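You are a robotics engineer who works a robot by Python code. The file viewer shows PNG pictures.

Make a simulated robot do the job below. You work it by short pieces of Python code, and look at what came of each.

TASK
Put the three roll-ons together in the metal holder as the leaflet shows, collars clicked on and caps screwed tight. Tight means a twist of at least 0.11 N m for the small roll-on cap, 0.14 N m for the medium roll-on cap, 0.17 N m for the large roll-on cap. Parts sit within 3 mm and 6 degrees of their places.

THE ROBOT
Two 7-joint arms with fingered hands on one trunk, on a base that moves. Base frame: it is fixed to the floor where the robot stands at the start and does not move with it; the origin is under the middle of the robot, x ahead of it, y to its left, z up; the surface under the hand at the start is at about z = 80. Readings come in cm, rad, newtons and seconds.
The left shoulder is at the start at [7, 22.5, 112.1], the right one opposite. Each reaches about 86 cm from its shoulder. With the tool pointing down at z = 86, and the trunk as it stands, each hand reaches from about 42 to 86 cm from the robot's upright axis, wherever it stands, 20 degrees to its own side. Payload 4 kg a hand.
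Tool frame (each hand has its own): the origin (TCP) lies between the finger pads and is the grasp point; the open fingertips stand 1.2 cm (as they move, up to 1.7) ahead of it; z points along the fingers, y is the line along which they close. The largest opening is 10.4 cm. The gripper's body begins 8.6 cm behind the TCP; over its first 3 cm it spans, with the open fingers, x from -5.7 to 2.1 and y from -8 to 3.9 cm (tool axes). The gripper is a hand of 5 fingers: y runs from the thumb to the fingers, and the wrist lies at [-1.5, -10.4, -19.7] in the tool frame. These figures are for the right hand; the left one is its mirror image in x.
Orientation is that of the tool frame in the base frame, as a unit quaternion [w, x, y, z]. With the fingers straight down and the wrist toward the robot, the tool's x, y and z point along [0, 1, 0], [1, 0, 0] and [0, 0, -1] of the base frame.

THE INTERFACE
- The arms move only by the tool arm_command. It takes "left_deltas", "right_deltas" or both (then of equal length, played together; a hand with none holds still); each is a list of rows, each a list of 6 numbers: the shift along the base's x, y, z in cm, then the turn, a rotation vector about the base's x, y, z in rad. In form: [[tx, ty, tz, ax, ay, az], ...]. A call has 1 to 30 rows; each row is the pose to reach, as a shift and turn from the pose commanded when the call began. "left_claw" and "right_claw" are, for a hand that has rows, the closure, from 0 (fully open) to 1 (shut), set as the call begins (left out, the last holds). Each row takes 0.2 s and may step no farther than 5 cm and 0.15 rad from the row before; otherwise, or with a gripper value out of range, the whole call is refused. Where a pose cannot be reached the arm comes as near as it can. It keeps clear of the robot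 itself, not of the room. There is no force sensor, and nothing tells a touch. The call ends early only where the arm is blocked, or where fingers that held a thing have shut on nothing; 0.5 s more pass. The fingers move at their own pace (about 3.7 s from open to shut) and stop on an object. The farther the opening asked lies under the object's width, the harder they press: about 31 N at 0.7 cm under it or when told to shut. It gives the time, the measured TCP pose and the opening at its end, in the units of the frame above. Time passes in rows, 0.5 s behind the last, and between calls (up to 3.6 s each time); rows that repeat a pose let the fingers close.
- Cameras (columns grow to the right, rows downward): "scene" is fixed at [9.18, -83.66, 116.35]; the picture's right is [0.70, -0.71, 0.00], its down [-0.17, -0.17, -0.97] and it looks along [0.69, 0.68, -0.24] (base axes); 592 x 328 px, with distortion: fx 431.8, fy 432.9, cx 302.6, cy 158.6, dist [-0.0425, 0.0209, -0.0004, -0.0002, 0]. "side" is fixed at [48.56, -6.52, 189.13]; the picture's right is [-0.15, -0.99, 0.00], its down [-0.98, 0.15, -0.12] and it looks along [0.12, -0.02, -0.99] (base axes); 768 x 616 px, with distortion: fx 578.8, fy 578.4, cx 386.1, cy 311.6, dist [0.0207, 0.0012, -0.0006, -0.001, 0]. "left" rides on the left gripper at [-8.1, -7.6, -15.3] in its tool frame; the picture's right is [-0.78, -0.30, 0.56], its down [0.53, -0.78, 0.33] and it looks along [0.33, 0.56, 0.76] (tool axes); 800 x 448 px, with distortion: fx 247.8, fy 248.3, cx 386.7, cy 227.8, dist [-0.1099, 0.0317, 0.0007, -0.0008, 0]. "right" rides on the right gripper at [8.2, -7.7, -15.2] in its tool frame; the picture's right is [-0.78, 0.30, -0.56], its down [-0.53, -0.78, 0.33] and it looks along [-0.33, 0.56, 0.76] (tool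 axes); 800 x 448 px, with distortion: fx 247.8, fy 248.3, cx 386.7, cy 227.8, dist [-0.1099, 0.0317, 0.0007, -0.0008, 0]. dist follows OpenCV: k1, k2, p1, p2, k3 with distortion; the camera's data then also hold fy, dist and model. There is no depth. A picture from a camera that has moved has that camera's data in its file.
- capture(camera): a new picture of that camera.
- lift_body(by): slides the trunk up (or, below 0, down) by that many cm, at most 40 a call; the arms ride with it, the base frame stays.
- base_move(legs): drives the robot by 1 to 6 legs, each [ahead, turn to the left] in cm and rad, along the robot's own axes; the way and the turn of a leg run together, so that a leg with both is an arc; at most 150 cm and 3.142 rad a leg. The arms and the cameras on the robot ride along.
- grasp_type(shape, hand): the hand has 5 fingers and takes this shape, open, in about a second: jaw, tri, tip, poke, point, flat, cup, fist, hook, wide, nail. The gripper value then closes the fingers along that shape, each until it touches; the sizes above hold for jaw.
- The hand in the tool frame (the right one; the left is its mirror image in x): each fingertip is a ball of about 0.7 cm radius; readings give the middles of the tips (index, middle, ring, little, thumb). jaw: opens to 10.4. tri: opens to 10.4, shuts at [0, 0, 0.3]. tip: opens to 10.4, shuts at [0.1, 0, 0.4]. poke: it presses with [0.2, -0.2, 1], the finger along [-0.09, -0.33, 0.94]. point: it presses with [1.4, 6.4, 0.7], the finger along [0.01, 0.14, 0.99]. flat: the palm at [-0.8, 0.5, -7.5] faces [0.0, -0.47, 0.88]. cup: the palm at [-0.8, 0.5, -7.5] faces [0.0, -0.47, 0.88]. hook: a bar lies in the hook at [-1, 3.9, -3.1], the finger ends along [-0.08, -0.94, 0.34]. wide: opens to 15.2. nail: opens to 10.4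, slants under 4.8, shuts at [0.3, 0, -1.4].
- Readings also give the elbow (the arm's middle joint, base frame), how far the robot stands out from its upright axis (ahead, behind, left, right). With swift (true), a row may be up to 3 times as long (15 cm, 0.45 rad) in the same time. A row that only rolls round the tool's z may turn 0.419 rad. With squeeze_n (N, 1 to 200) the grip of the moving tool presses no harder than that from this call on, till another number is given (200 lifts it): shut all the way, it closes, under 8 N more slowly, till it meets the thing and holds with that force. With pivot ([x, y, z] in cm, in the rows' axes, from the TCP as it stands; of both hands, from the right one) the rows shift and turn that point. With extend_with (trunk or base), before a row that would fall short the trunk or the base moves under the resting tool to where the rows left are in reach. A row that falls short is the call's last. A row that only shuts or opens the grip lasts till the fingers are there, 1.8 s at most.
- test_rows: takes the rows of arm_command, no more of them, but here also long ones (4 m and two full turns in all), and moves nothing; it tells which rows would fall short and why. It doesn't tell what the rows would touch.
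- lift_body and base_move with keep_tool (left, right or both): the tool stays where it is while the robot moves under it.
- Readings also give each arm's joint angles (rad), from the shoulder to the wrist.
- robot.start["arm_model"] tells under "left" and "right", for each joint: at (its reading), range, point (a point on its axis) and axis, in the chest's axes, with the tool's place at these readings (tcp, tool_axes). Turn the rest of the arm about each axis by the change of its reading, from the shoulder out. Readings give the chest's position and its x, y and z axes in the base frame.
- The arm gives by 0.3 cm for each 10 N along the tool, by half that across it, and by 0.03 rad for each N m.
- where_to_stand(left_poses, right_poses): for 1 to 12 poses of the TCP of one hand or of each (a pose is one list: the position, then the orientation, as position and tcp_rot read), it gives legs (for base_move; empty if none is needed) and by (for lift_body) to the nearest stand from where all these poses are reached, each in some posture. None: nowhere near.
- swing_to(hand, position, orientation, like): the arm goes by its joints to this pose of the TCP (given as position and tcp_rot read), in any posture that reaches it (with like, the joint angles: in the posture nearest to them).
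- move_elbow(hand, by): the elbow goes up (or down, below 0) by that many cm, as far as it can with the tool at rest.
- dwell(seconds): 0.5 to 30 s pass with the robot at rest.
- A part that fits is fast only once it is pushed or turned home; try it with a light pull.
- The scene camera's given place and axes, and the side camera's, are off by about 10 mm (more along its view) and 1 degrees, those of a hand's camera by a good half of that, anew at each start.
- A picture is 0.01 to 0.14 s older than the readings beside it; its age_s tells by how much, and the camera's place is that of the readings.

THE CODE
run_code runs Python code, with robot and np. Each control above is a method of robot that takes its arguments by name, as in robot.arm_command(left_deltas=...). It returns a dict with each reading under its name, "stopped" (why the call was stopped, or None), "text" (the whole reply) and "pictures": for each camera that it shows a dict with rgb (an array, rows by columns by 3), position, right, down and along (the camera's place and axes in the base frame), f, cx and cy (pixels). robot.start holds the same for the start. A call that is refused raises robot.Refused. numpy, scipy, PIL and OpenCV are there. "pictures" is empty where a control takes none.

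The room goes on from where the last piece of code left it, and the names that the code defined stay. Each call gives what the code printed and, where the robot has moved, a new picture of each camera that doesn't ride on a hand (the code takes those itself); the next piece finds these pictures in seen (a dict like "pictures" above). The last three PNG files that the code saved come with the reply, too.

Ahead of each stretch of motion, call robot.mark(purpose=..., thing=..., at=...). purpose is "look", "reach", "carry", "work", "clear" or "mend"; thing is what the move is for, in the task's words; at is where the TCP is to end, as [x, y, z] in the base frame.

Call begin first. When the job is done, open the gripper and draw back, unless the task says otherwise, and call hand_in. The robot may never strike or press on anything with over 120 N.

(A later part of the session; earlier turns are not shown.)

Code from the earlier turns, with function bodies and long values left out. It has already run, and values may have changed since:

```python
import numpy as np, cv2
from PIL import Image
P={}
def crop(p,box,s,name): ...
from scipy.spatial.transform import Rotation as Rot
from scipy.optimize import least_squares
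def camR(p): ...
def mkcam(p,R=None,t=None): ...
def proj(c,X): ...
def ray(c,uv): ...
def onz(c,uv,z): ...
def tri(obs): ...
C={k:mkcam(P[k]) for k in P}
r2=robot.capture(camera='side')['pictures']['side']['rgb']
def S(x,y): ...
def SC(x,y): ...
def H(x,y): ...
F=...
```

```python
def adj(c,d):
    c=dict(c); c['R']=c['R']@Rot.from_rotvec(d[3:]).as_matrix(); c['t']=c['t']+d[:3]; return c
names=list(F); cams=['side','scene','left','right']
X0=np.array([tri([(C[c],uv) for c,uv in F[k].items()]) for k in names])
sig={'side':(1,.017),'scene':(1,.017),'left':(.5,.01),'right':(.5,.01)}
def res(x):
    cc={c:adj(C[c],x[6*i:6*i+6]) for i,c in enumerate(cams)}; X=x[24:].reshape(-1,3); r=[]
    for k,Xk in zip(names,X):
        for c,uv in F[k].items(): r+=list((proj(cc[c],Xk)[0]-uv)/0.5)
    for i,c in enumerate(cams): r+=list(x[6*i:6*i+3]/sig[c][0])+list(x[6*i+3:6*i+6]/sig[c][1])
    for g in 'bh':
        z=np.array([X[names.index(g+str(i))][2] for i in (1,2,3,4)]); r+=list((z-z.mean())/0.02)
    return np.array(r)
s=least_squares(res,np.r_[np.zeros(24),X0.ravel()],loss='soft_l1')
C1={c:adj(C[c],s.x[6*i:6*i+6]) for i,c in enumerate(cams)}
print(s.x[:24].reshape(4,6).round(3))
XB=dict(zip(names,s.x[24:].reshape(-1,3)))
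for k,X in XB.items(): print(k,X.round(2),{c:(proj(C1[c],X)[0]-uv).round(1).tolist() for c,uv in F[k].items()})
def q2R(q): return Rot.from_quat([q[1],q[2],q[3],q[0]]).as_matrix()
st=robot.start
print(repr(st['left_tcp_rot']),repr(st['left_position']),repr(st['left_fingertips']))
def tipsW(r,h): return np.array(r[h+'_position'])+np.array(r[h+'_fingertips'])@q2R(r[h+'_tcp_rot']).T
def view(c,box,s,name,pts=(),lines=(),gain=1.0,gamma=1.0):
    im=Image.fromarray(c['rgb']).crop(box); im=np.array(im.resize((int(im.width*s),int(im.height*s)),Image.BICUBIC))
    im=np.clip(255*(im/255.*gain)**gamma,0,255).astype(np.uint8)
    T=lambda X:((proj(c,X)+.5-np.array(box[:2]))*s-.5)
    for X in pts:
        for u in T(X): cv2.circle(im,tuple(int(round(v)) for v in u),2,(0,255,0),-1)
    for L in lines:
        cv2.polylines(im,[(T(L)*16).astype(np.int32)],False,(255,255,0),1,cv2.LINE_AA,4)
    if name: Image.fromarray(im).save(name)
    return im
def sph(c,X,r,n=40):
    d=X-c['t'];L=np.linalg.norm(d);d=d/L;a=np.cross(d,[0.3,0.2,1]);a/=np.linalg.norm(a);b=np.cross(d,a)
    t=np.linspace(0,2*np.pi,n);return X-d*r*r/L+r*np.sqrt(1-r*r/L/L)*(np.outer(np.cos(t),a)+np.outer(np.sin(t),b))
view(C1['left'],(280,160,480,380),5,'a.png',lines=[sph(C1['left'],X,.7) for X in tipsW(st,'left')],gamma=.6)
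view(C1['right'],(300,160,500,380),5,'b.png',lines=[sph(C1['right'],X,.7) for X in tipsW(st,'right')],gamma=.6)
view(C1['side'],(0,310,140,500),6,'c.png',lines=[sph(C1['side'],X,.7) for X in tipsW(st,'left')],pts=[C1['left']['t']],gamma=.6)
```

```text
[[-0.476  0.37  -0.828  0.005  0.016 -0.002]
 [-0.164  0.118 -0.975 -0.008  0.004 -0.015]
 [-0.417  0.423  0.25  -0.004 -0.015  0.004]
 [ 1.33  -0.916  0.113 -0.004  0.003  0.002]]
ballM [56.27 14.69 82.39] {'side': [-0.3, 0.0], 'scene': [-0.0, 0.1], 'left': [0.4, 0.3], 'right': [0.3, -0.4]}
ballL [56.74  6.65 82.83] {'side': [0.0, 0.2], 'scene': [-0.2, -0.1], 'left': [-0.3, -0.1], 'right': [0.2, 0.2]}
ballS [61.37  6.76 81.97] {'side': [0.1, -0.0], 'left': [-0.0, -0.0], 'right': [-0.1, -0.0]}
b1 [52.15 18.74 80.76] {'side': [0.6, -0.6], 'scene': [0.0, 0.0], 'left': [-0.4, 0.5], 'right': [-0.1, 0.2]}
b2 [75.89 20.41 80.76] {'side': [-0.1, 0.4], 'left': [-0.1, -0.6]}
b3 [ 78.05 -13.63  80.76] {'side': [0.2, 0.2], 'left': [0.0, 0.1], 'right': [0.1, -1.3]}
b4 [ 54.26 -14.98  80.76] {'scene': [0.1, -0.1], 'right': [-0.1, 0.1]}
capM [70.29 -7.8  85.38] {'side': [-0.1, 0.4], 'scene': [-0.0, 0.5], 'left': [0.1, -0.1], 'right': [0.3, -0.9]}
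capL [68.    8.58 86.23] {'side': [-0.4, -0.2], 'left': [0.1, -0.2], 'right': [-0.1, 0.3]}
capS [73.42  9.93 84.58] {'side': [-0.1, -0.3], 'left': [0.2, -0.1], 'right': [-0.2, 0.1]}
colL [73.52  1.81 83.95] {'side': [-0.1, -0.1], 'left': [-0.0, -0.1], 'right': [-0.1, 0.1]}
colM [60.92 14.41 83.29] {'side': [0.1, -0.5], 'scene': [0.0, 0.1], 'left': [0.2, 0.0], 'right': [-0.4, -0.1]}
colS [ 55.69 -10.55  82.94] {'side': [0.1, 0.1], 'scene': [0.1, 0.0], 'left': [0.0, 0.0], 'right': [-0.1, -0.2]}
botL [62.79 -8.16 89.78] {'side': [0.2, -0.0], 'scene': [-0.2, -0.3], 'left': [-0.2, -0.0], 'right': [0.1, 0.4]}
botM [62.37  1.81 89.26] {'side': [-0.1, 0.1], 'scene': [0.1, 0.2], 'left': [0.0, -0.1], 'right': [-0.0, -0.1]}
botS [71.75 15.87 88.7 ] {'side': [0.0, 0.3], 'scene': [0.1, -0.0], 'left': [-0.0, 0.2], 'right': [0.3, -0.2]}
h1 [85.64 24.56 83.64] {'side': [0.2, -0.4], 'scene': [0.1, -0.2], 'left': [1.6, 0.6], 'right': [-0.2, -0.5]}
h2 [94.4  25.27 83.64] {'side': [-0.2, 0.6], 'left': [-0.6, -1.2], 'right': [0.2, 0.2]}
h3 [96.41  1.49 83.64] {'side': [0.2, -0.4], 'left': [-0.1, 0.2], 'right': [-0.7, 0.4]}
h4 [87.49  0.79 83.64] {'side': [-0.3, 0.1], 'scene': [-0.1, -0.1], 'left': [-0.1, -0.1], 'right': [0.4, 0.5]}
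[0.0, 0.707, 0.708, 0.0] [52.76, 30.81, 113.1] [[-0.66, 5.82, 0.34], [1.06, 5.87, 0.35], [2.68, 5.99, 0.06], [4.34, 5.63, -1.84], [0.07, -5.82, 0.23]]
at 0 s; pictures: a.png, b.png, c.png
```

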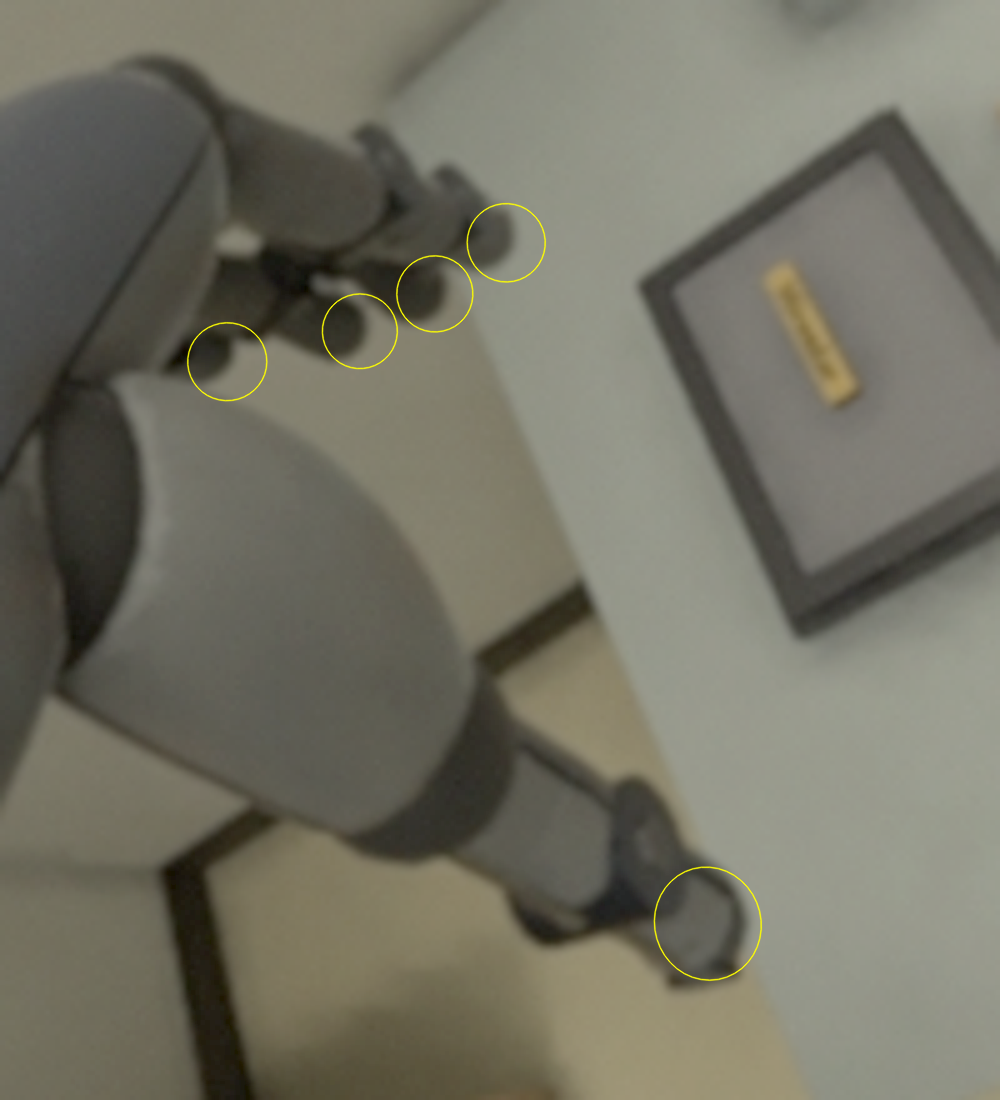

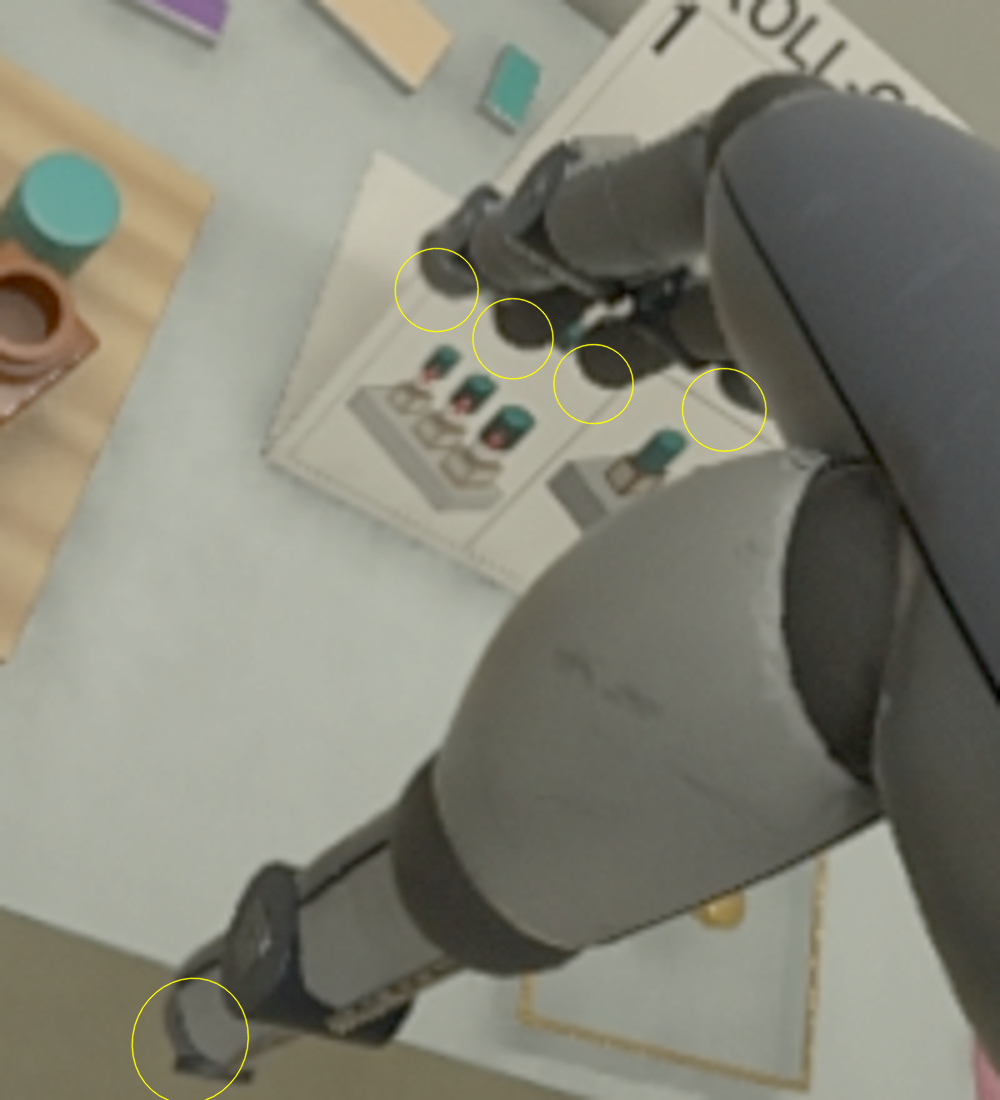

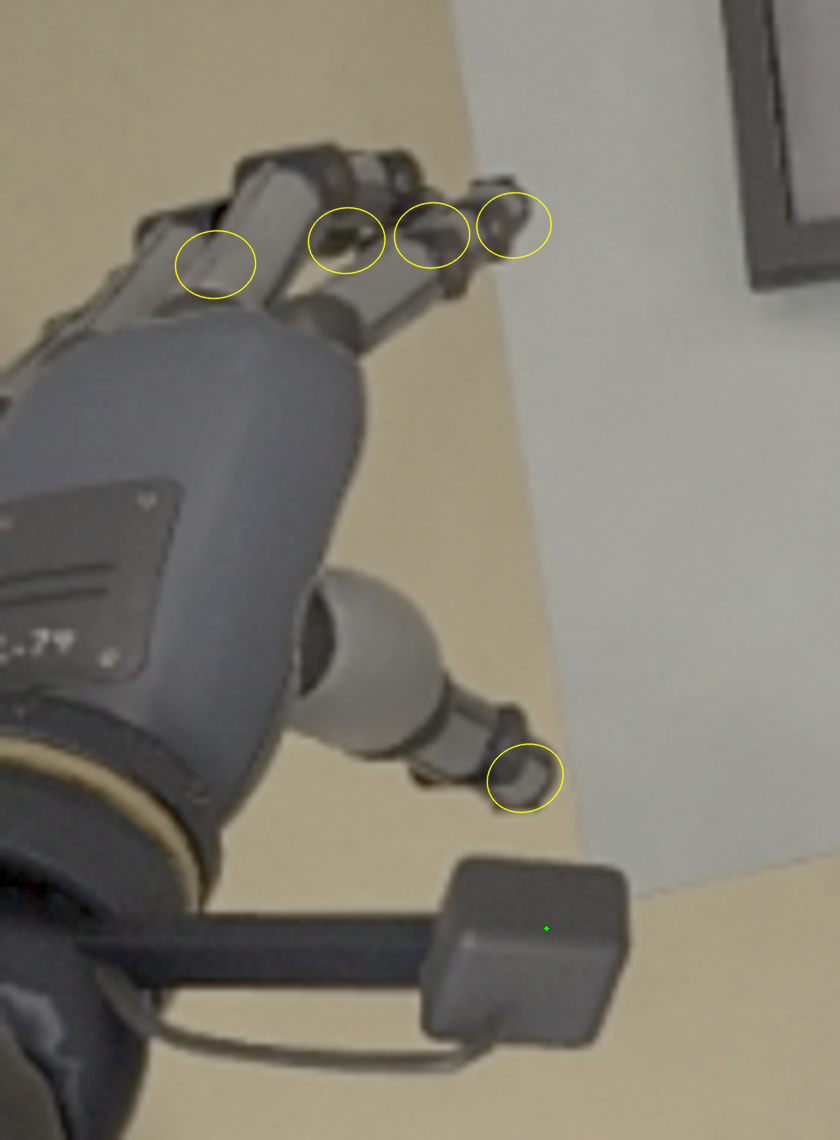

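```python
AM=st['arm_model']
def rod(a,t):
    K=np.array([[0,-a[2],a[1]],[a[2],0,-a[0]],[-a[1],a[0],0]]);return np.eye(3)+np.sin(t)*K+(1-np.cos(t))*K@K
AMn={h:dict(ax=np.array(AM[h]['axis'])/np.linalg.norm(AM[h]['axis'],axis=1)[:,None],pt=np.array(AM[h]['point']),at=np.array(AM[h]['at']),rg=np.array(AM[h]['range']),tcp=np.array(AM[h]['tcp']),TA=np.array(AM[h]['tool_axes']).T) for h in AM}
def fk(h,q,full=False):
    m=AMn[h];R=np.eye(3);t=np.zeros(3);ps=[];as_=[]
    for i in range(7):
        ps.append(R@m['pt'][i]+t);as_.append(R@m['ax'][i])
        Ri=rod(m['ax'][i],q[i]-m['at'][i]);ti=m['pt'][i]-Ri@m['pt'][i]
        t=R@ti+t;R=R@Ri
    p=R@m['tcp']+t;Rt=R@m['TA']
    return (p,Rt,np.array(ps),np.array(as_)) if full else (p,Rt)
def ik(h,p,R,q0,it=60):
    q=np.array(q0,float);rg=AMn[h]['rg']
    for _ in range(it):
        pp,RR,ps,as_=fk(h,q,True)
        e=np.r_[(p-pp)/30,Rot.from_matrix(R@RR.T).as_rotvec()]
        if np.linalg.norm(e)<1e-4:break
        J=np.r_[np.cross(as_,pp-ps).T/30,as_.T]
        for k in range(3):
            dq=J.T@np.linalg.solve(J@J.T+1e-3*np.eye(6),e)
            bad=((q+dq<rg[:,0])&(q<=rg[:,0]+1e-6))|((q+dq>rg[:,1])&(q>=rg[:,1]-1e-6))
            if not bad.any():break
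            J[:,bad]=0
        q=np.clip(q+dq*min(1,.3/max(1e-9,np.abs(dq).max())),rg[:,0],rg[:,1])
    return q,np.linalg.norm(e)
RD=np.array([[0,1,0],[1,0,0],[0,0,-1.]]).T
def Rz(a): return rod([0,0,1],a)
def Ry(yaw): return Rz(np.radians(yaw))@RD
def yawrange(h,p,chest):
    p=np.array(p)-chest; q0,e=ik(h,p,Ry(0),AMn[h]['at'],200)
    if e>2e-3: return None
    out=[]
    for sg in(-1,1):
        q=q0;a=0
        while abs(a)<200:
            q2,e=ik(h,p,Ry(a+sg*5),q)
            if e>2e-3:break
            a+=sg*5;q=q2
        out.append(a)
    return out
for bx in (10,14,18):
  for cz in (112,122,130):
    print(bx,cz)
    for h in('left','right'):
        print('  ',h,[yawrange(h,p,np.array([bx,0,cz])) for p in ([90,21,91],[91,6,91],[56,15,82],[56,7,82],[56,-10,82],[63,-8,86],[72,16,85])])
print(onz(C1['side'],[(385,460)],20),onz(C1['side'],[(385,460)],35),onz(C1['side'],[(100,458),(410,396),(50,148),(400,70)],80))
print(tri([(C1['side'],(436.5,137.5)),(C1['scene'],(331.5,89.5)),(C1['right'],H(890,285))]),onz(C1['side'],[(441,270)],80))
```

```text
10 112
   left [[-20, 35], None, [-200, 90], [-200, 85], [-200, 95], [-165, 95], [-135, 140]]
   right [None, None, [-55, 170], [-90, 200], [-85, 200], [-125, 200], [-20, 90]]
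10 122
   left [[-10, 25], None, [-200, 95], [-200, 80], [-185, 55], [-150, 60], [-120, 120]]
   right [None, None, [-50, 155], [-100, 200], [-95, 200], [-110, 200], [-15, 80]]
10 130
   left [None, None, [-200, 120], [-200, 105], [-155, 70], [-130, 70], [-100, 105]]
   right [None, None, [-40, 135], [-95, 165], [-110, 200], [-130, 200], [0, 60]]
14 112
   left [[-50, 65], [-40, 30], [-200, 80], [-200, 75], [-200, 80], [-200, 105], [-200, 140]]
   right [None, None, [-55, 190], [-75, 200], [-75, 200], [-95, 200], [-30, 110]]
14 122
   left [[-45, 55], [-35, 25], [-200, 95], [-200, 80], [-200, 50], [-185, 105], [-165, 115]]
   right [None, None, [-55, 175], [-85, 200], [-85, 200], [-100, 200], [-25, 100]]
14 130
   left [[-30, 45], None, [-200, 115], [-200, 100], [-180, 80], [-155, 85], [-130, 130]]
   right [None, None, [-45, 140], [-110, 200], [-95, 200], [-110, 200], [-15, 85]]
18 112
   left [[-70, 85], [-70, 55], [-200, 70], [-200, 65], [-200, 70], [-200, 95], [-200, 115]]
   right [None, [-20, 55], [-50, 200], [-65, 200], [-65, 200], [-80, 200], [-40, 130]]
18 122
   left [[-65, 80], [-60, 50], [-200, 95], [-200, 80], [-200, 45], [-200, 90], [-200, 100]]
   right [None, [-15, 45], [-55, 190], [-75, 200], [-70, 200], [-85, 200], [-35, 120]]
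18 130
   left [[-55, 70], [-50, 40], [-200, 115], [-200, 100], [-200, 65], [-190, 65], [-200, 175]]
   right [None, None, [-50, 145], [-90, 200], [-85, 200], [-95, 200], [-25, 105]]
[[26.78722746 -5.30137235 20.        ]] [[28.68534713 -5.3769847  35.        ]] [[ 42.76632445  45.03094719  80.        ]
 [ 45.0997313  -11.93098137  80.        ]
 [102.25671916  48.93133326  80.        ]
 [108.70885866 -20.03315341  80.        ]]
[ 82.34433311 -20.27924972 106.81190852] [[ 67.69217751 -21.51017728  80.        ]]
at 0 s; pictures: none, as the robot has not moved
```

```python
c=C1['scene']
L=[]
for x in (50,60):
    for z in (20,40):
        L.append(np.linspace([x-1,45,z],[x+3,-50,z],30))
view(c,(40,150,400,328),4,'a.png',gamma=.5,lines=L)
view(C1['left'],(400,50,800,290),4,'b.png',gamma=.7)
view(C1['right'],(90,40,370,300),5,'c.png',gamma=.7)
q=[0,.7071,.7071,0]
print(robot.where_to_stand(left_poses=[[90,21,91]+q,[91,6,91]+q,[56,15,82]+q,[56,-10,82]+q]))
```

```text
{'stopped': None, 'text': 'legs: [[0.0, -0.321], [23.72, 0.0], [0.0, 0.321]]\nby: 10.0', 'legs': [[0.0, -0.321], [23.72, 0.0], [0.0, 0.321]], 'by': 10.0, 'pictures': {}}
at 0 s; pictures: scene, side, a.png, b.png, c.png
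```

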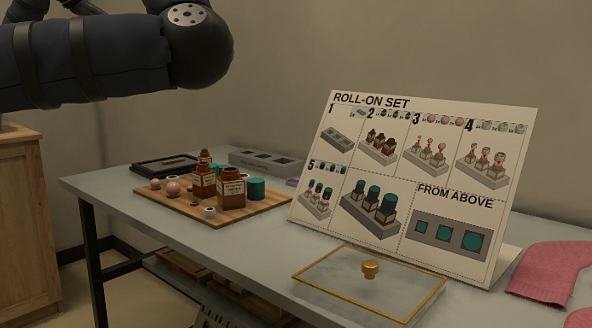

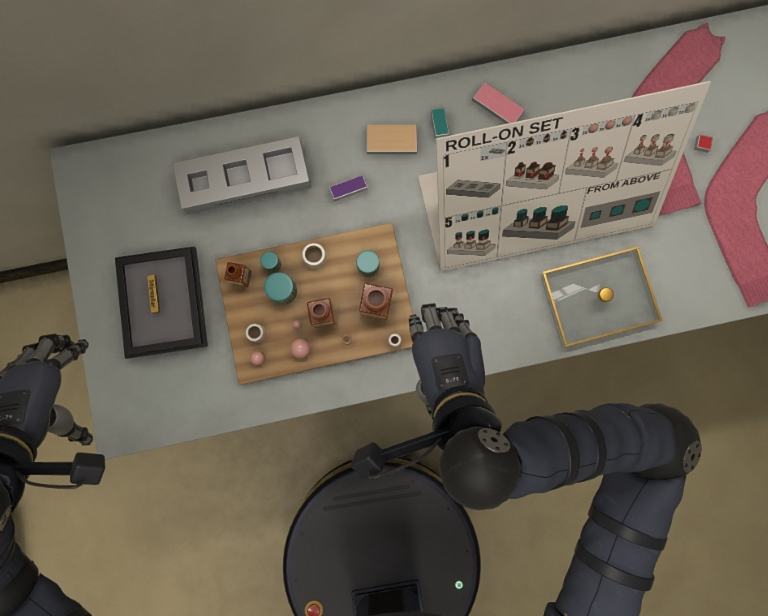

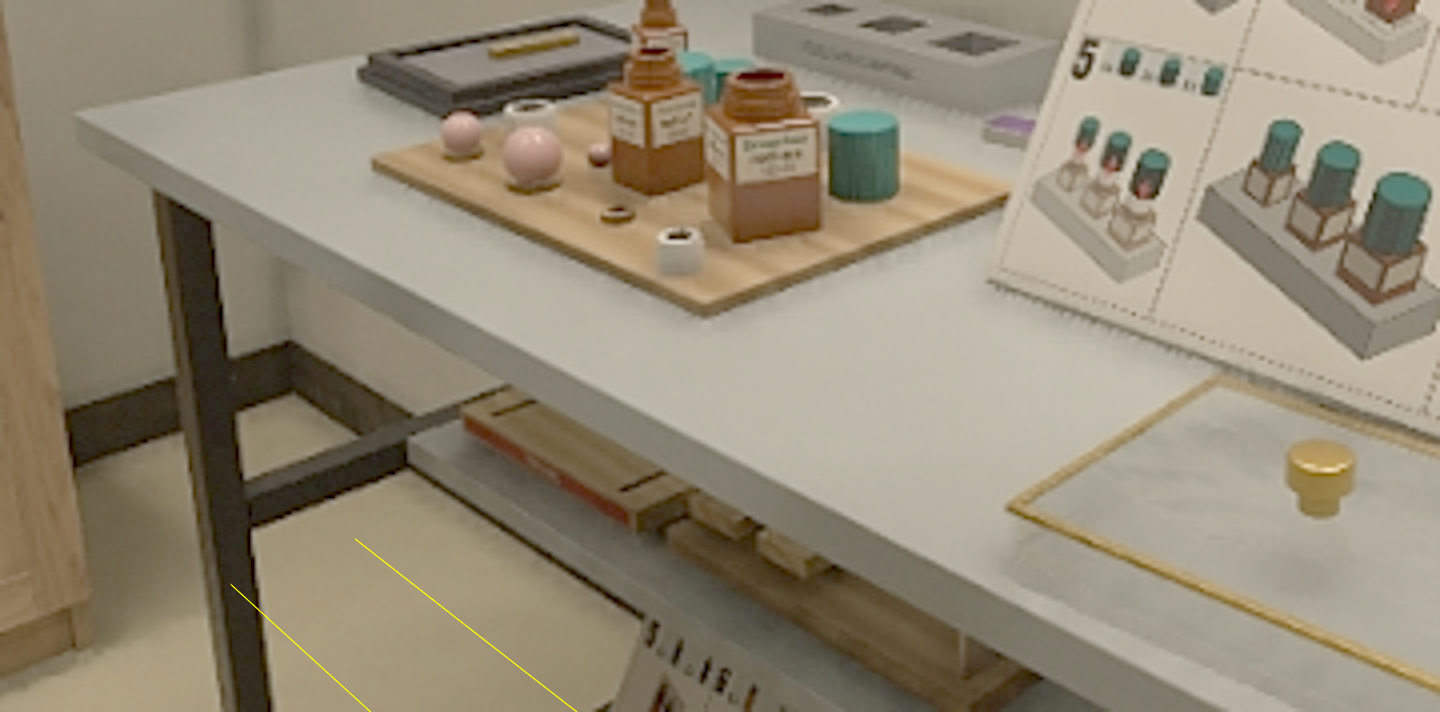

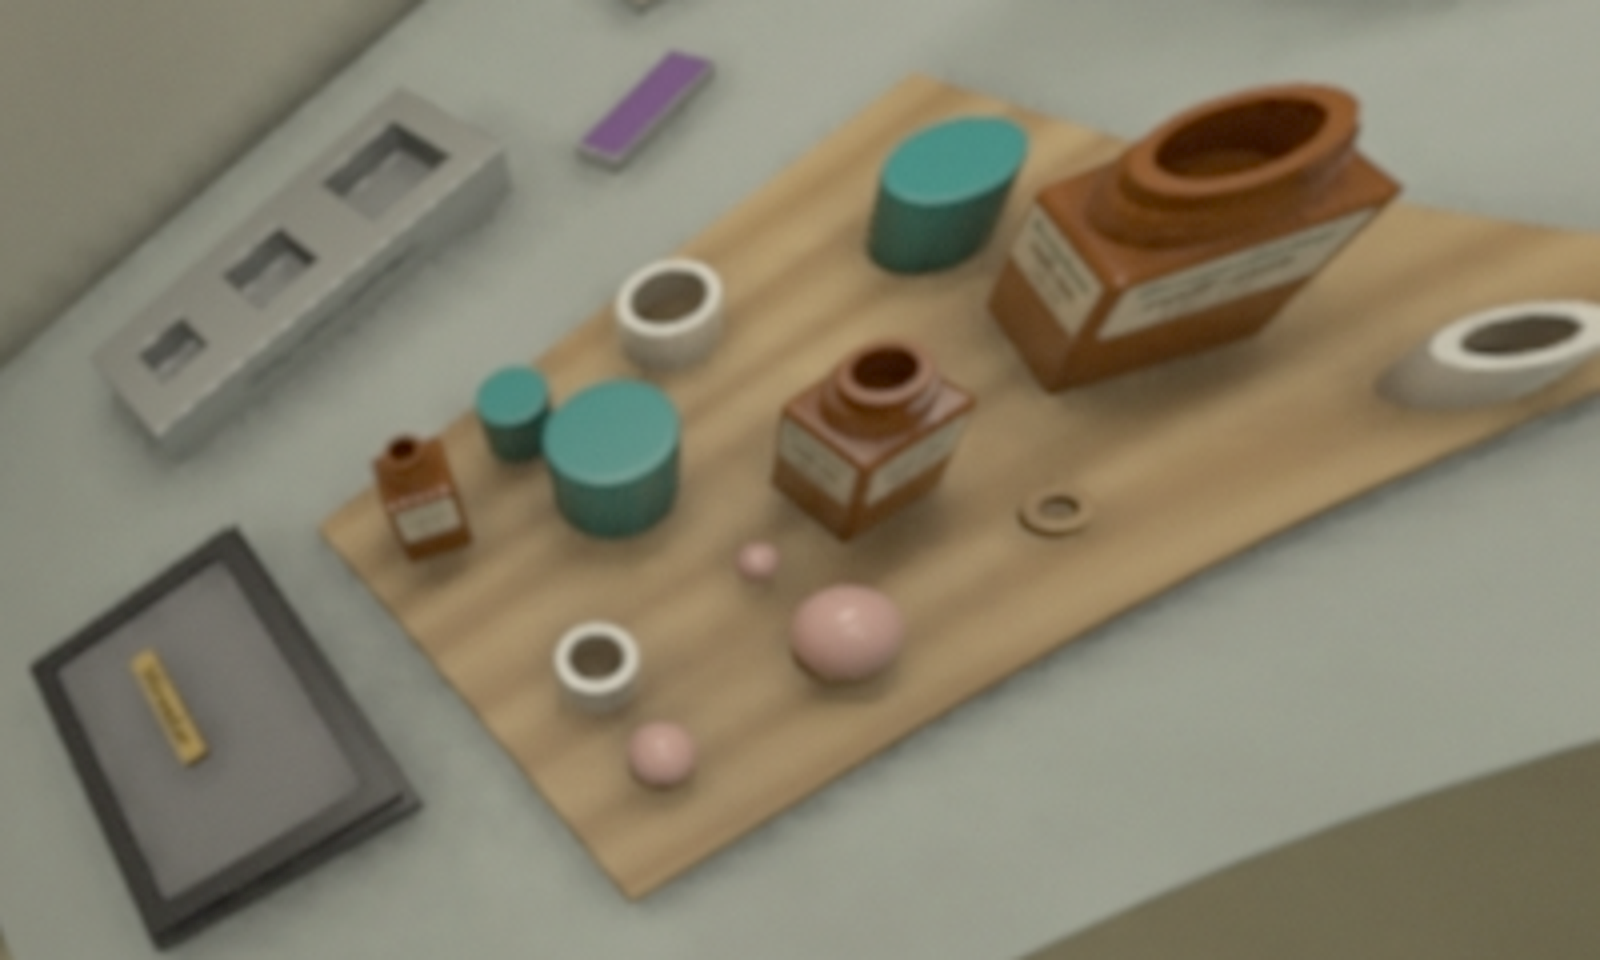

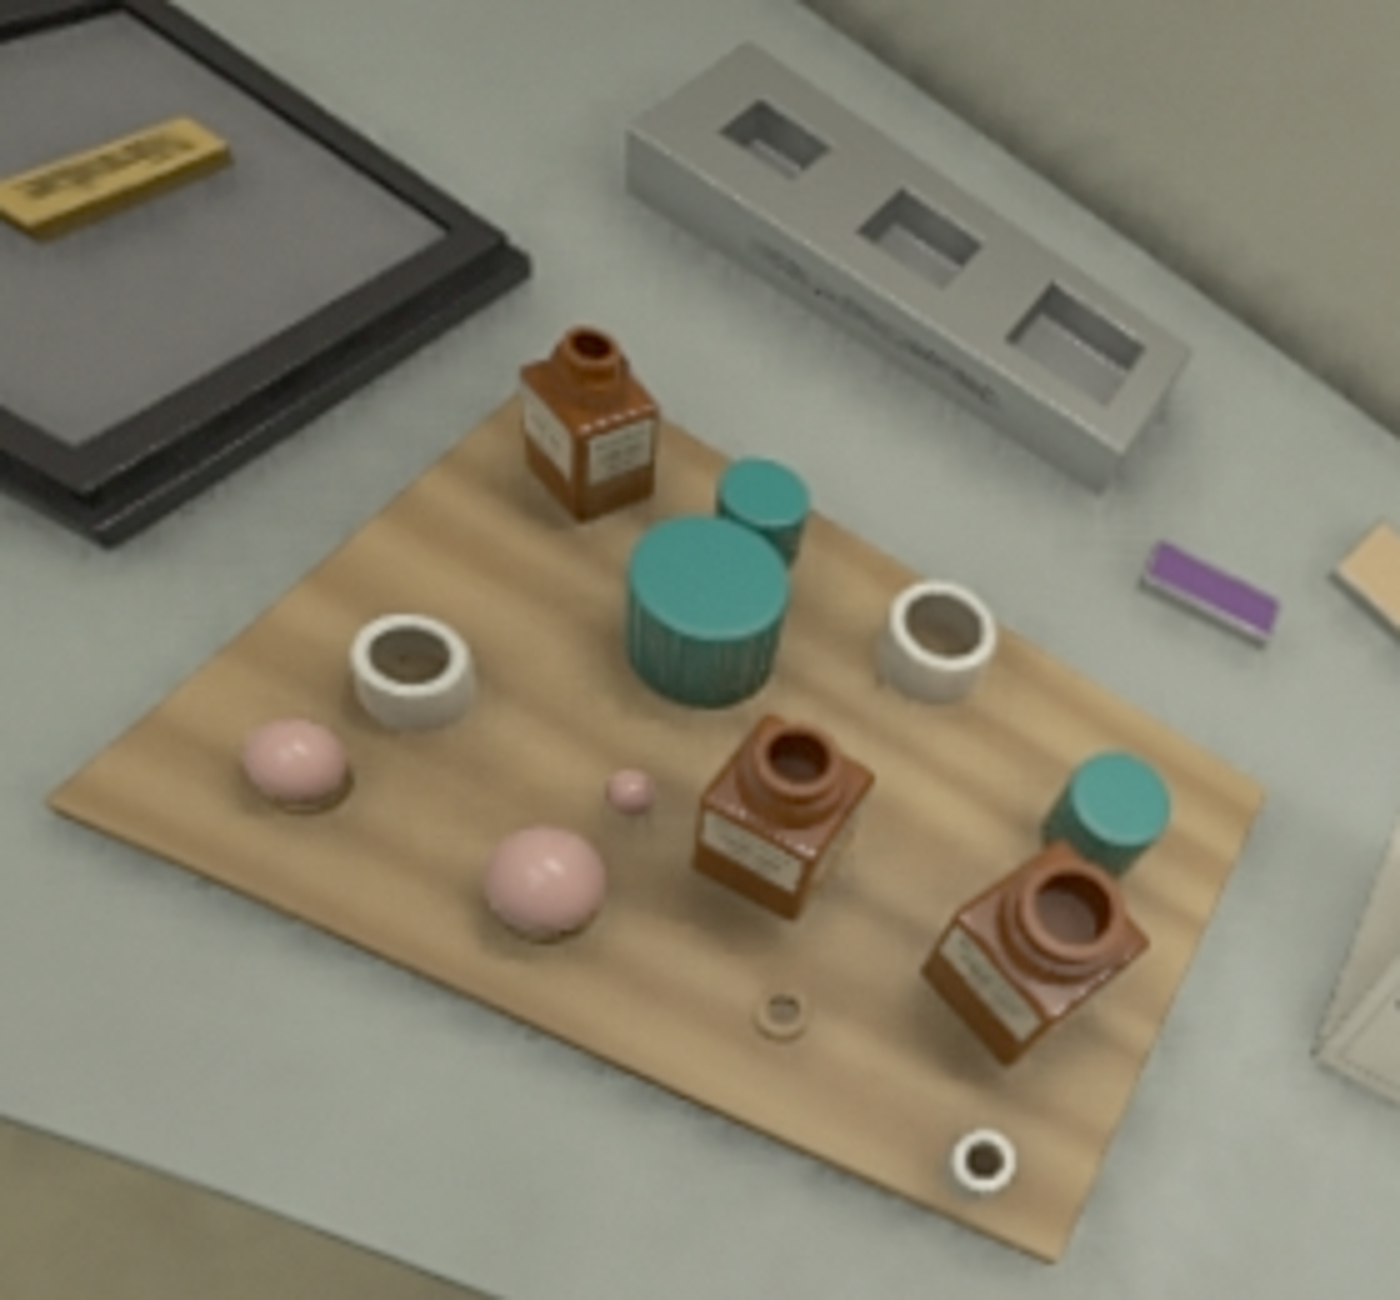

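```python
SN=[dict(tag='start',r=st,pics=P)]
def snap(tag,r,cams=('left','right','side','scene')):
    pics={c:robot.capture(camera=c)['pictures'][c] for c in cams}
    SN.append(dict(tag=tag,r=r,pics=pics)); return SN[-1]
print(robot.capture(camera='left').keys())
robot.mark(purpose='reach',thing='roll-on bottles and metal holder',at=[78.7,21,113])
r=robot.base_move(legs=[[22,-0.15]])
print(r['text'])
s1=snap('base',r)
for c in s1['pics']: print(c,{k:v for k,v in s1['pics'][c].items() if k in('position','right','down','along')})
crop(s1['pics']['left'],(0,0,800,448),2,'a.png')
crop(s1['pics']['right'],(0,0,800,448),2,'b.png')
```

```text
dict_keys(['stopped', 'text', 'taken', 'pictures'])
time: 2.1
left_position: [79.21, 21.0, 113.14]
left_tcp_rot: [-0.001, 0.757, 0.653, 0.0]
left_finger_gap: 10.34
left_shape: jaw
left_fingertips: [[-0.66, 5.82, 0.34], [1.06, 5.87, 0.35], [2.68, 5.99, 0.06], [4.34, 5.63, -1.84], [0.07, -5.82, 0.23]]
left_joint angles: [1.323, 0.826, -0.471, 1.833, 1.072, -2.009, 0.569]
left_elbow: [58.79, 39.64, 108.0]
right_position: [69.18, -21.82, 113.95]
right_tcp_rot: [0.0, 0.758, 0.652, -0.001]
right_finger_gap: 10.38
right_shape: jaw
right_fingertips: [[0.57, 5.79, 0.25], [-1.15, 5.95, 0.34], [-2.8, 5.91, 0.02], [-4.3, 5.64, -1.8], [0.07, -5.9, 0.2]]
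right_joint angles: [1.649, 0.578, -0.916, 1.946, 1.215, -2.011, 1.131]
right_elbow: [51.59, -45.49, 115.68]
trunk travel left (down, up): [-61.6, 32.4]
robot x, y, heading: [22.38, -1.92, -0.151]
stands out: [60.5, 27.0, 54.2, 46.9]
chest position: [22.49, -1.72, 112.03]
chest axes: [[0.9889, -0.1484, -0.0015], [0.1484, 0.9889, -0.0001], [0.0015, -0.0002, 1.0]]
left {'position': array([ 70.31,  14.04, 128.42]), 'right': array([-0.4082, -0.7245, -0.5555]), 'down': array([-0.691 ,  0.6428, -0.3305]), 'along': array([ 0.5965,  0.2489, -0.763 ])}
right {'position': array([ 62.85, -12.4 , 129.33]), 'right': array([ 0.1796, -0.8126,  0.5545]), 'down': array([-0.8481, -0.4134, -0.3312]), 'along': array([ 0.4984, -0.4108, -0.7635])}
side {'position': array([ 48.56,  -6.52, 189.13]), 'right': array([-0.1522, -0.9883,  0.    ]), 'down': array([-0.9812,  0.1511, -0.12  ]), 'along': array([ 0.1186, -0.0183, -0.9928])}
scene {'position': array([  9.18, -83.66, 116.35]), 'right': array([ 0.7044, -0.7098,  0.    ]), 'down': array([-0.1695, -0.1682, -0.9711]), 'along': array([ 0.6893,  0.684 , -0.2388])}
at 2 s; pictures: scene, side, a.png, b.png
```

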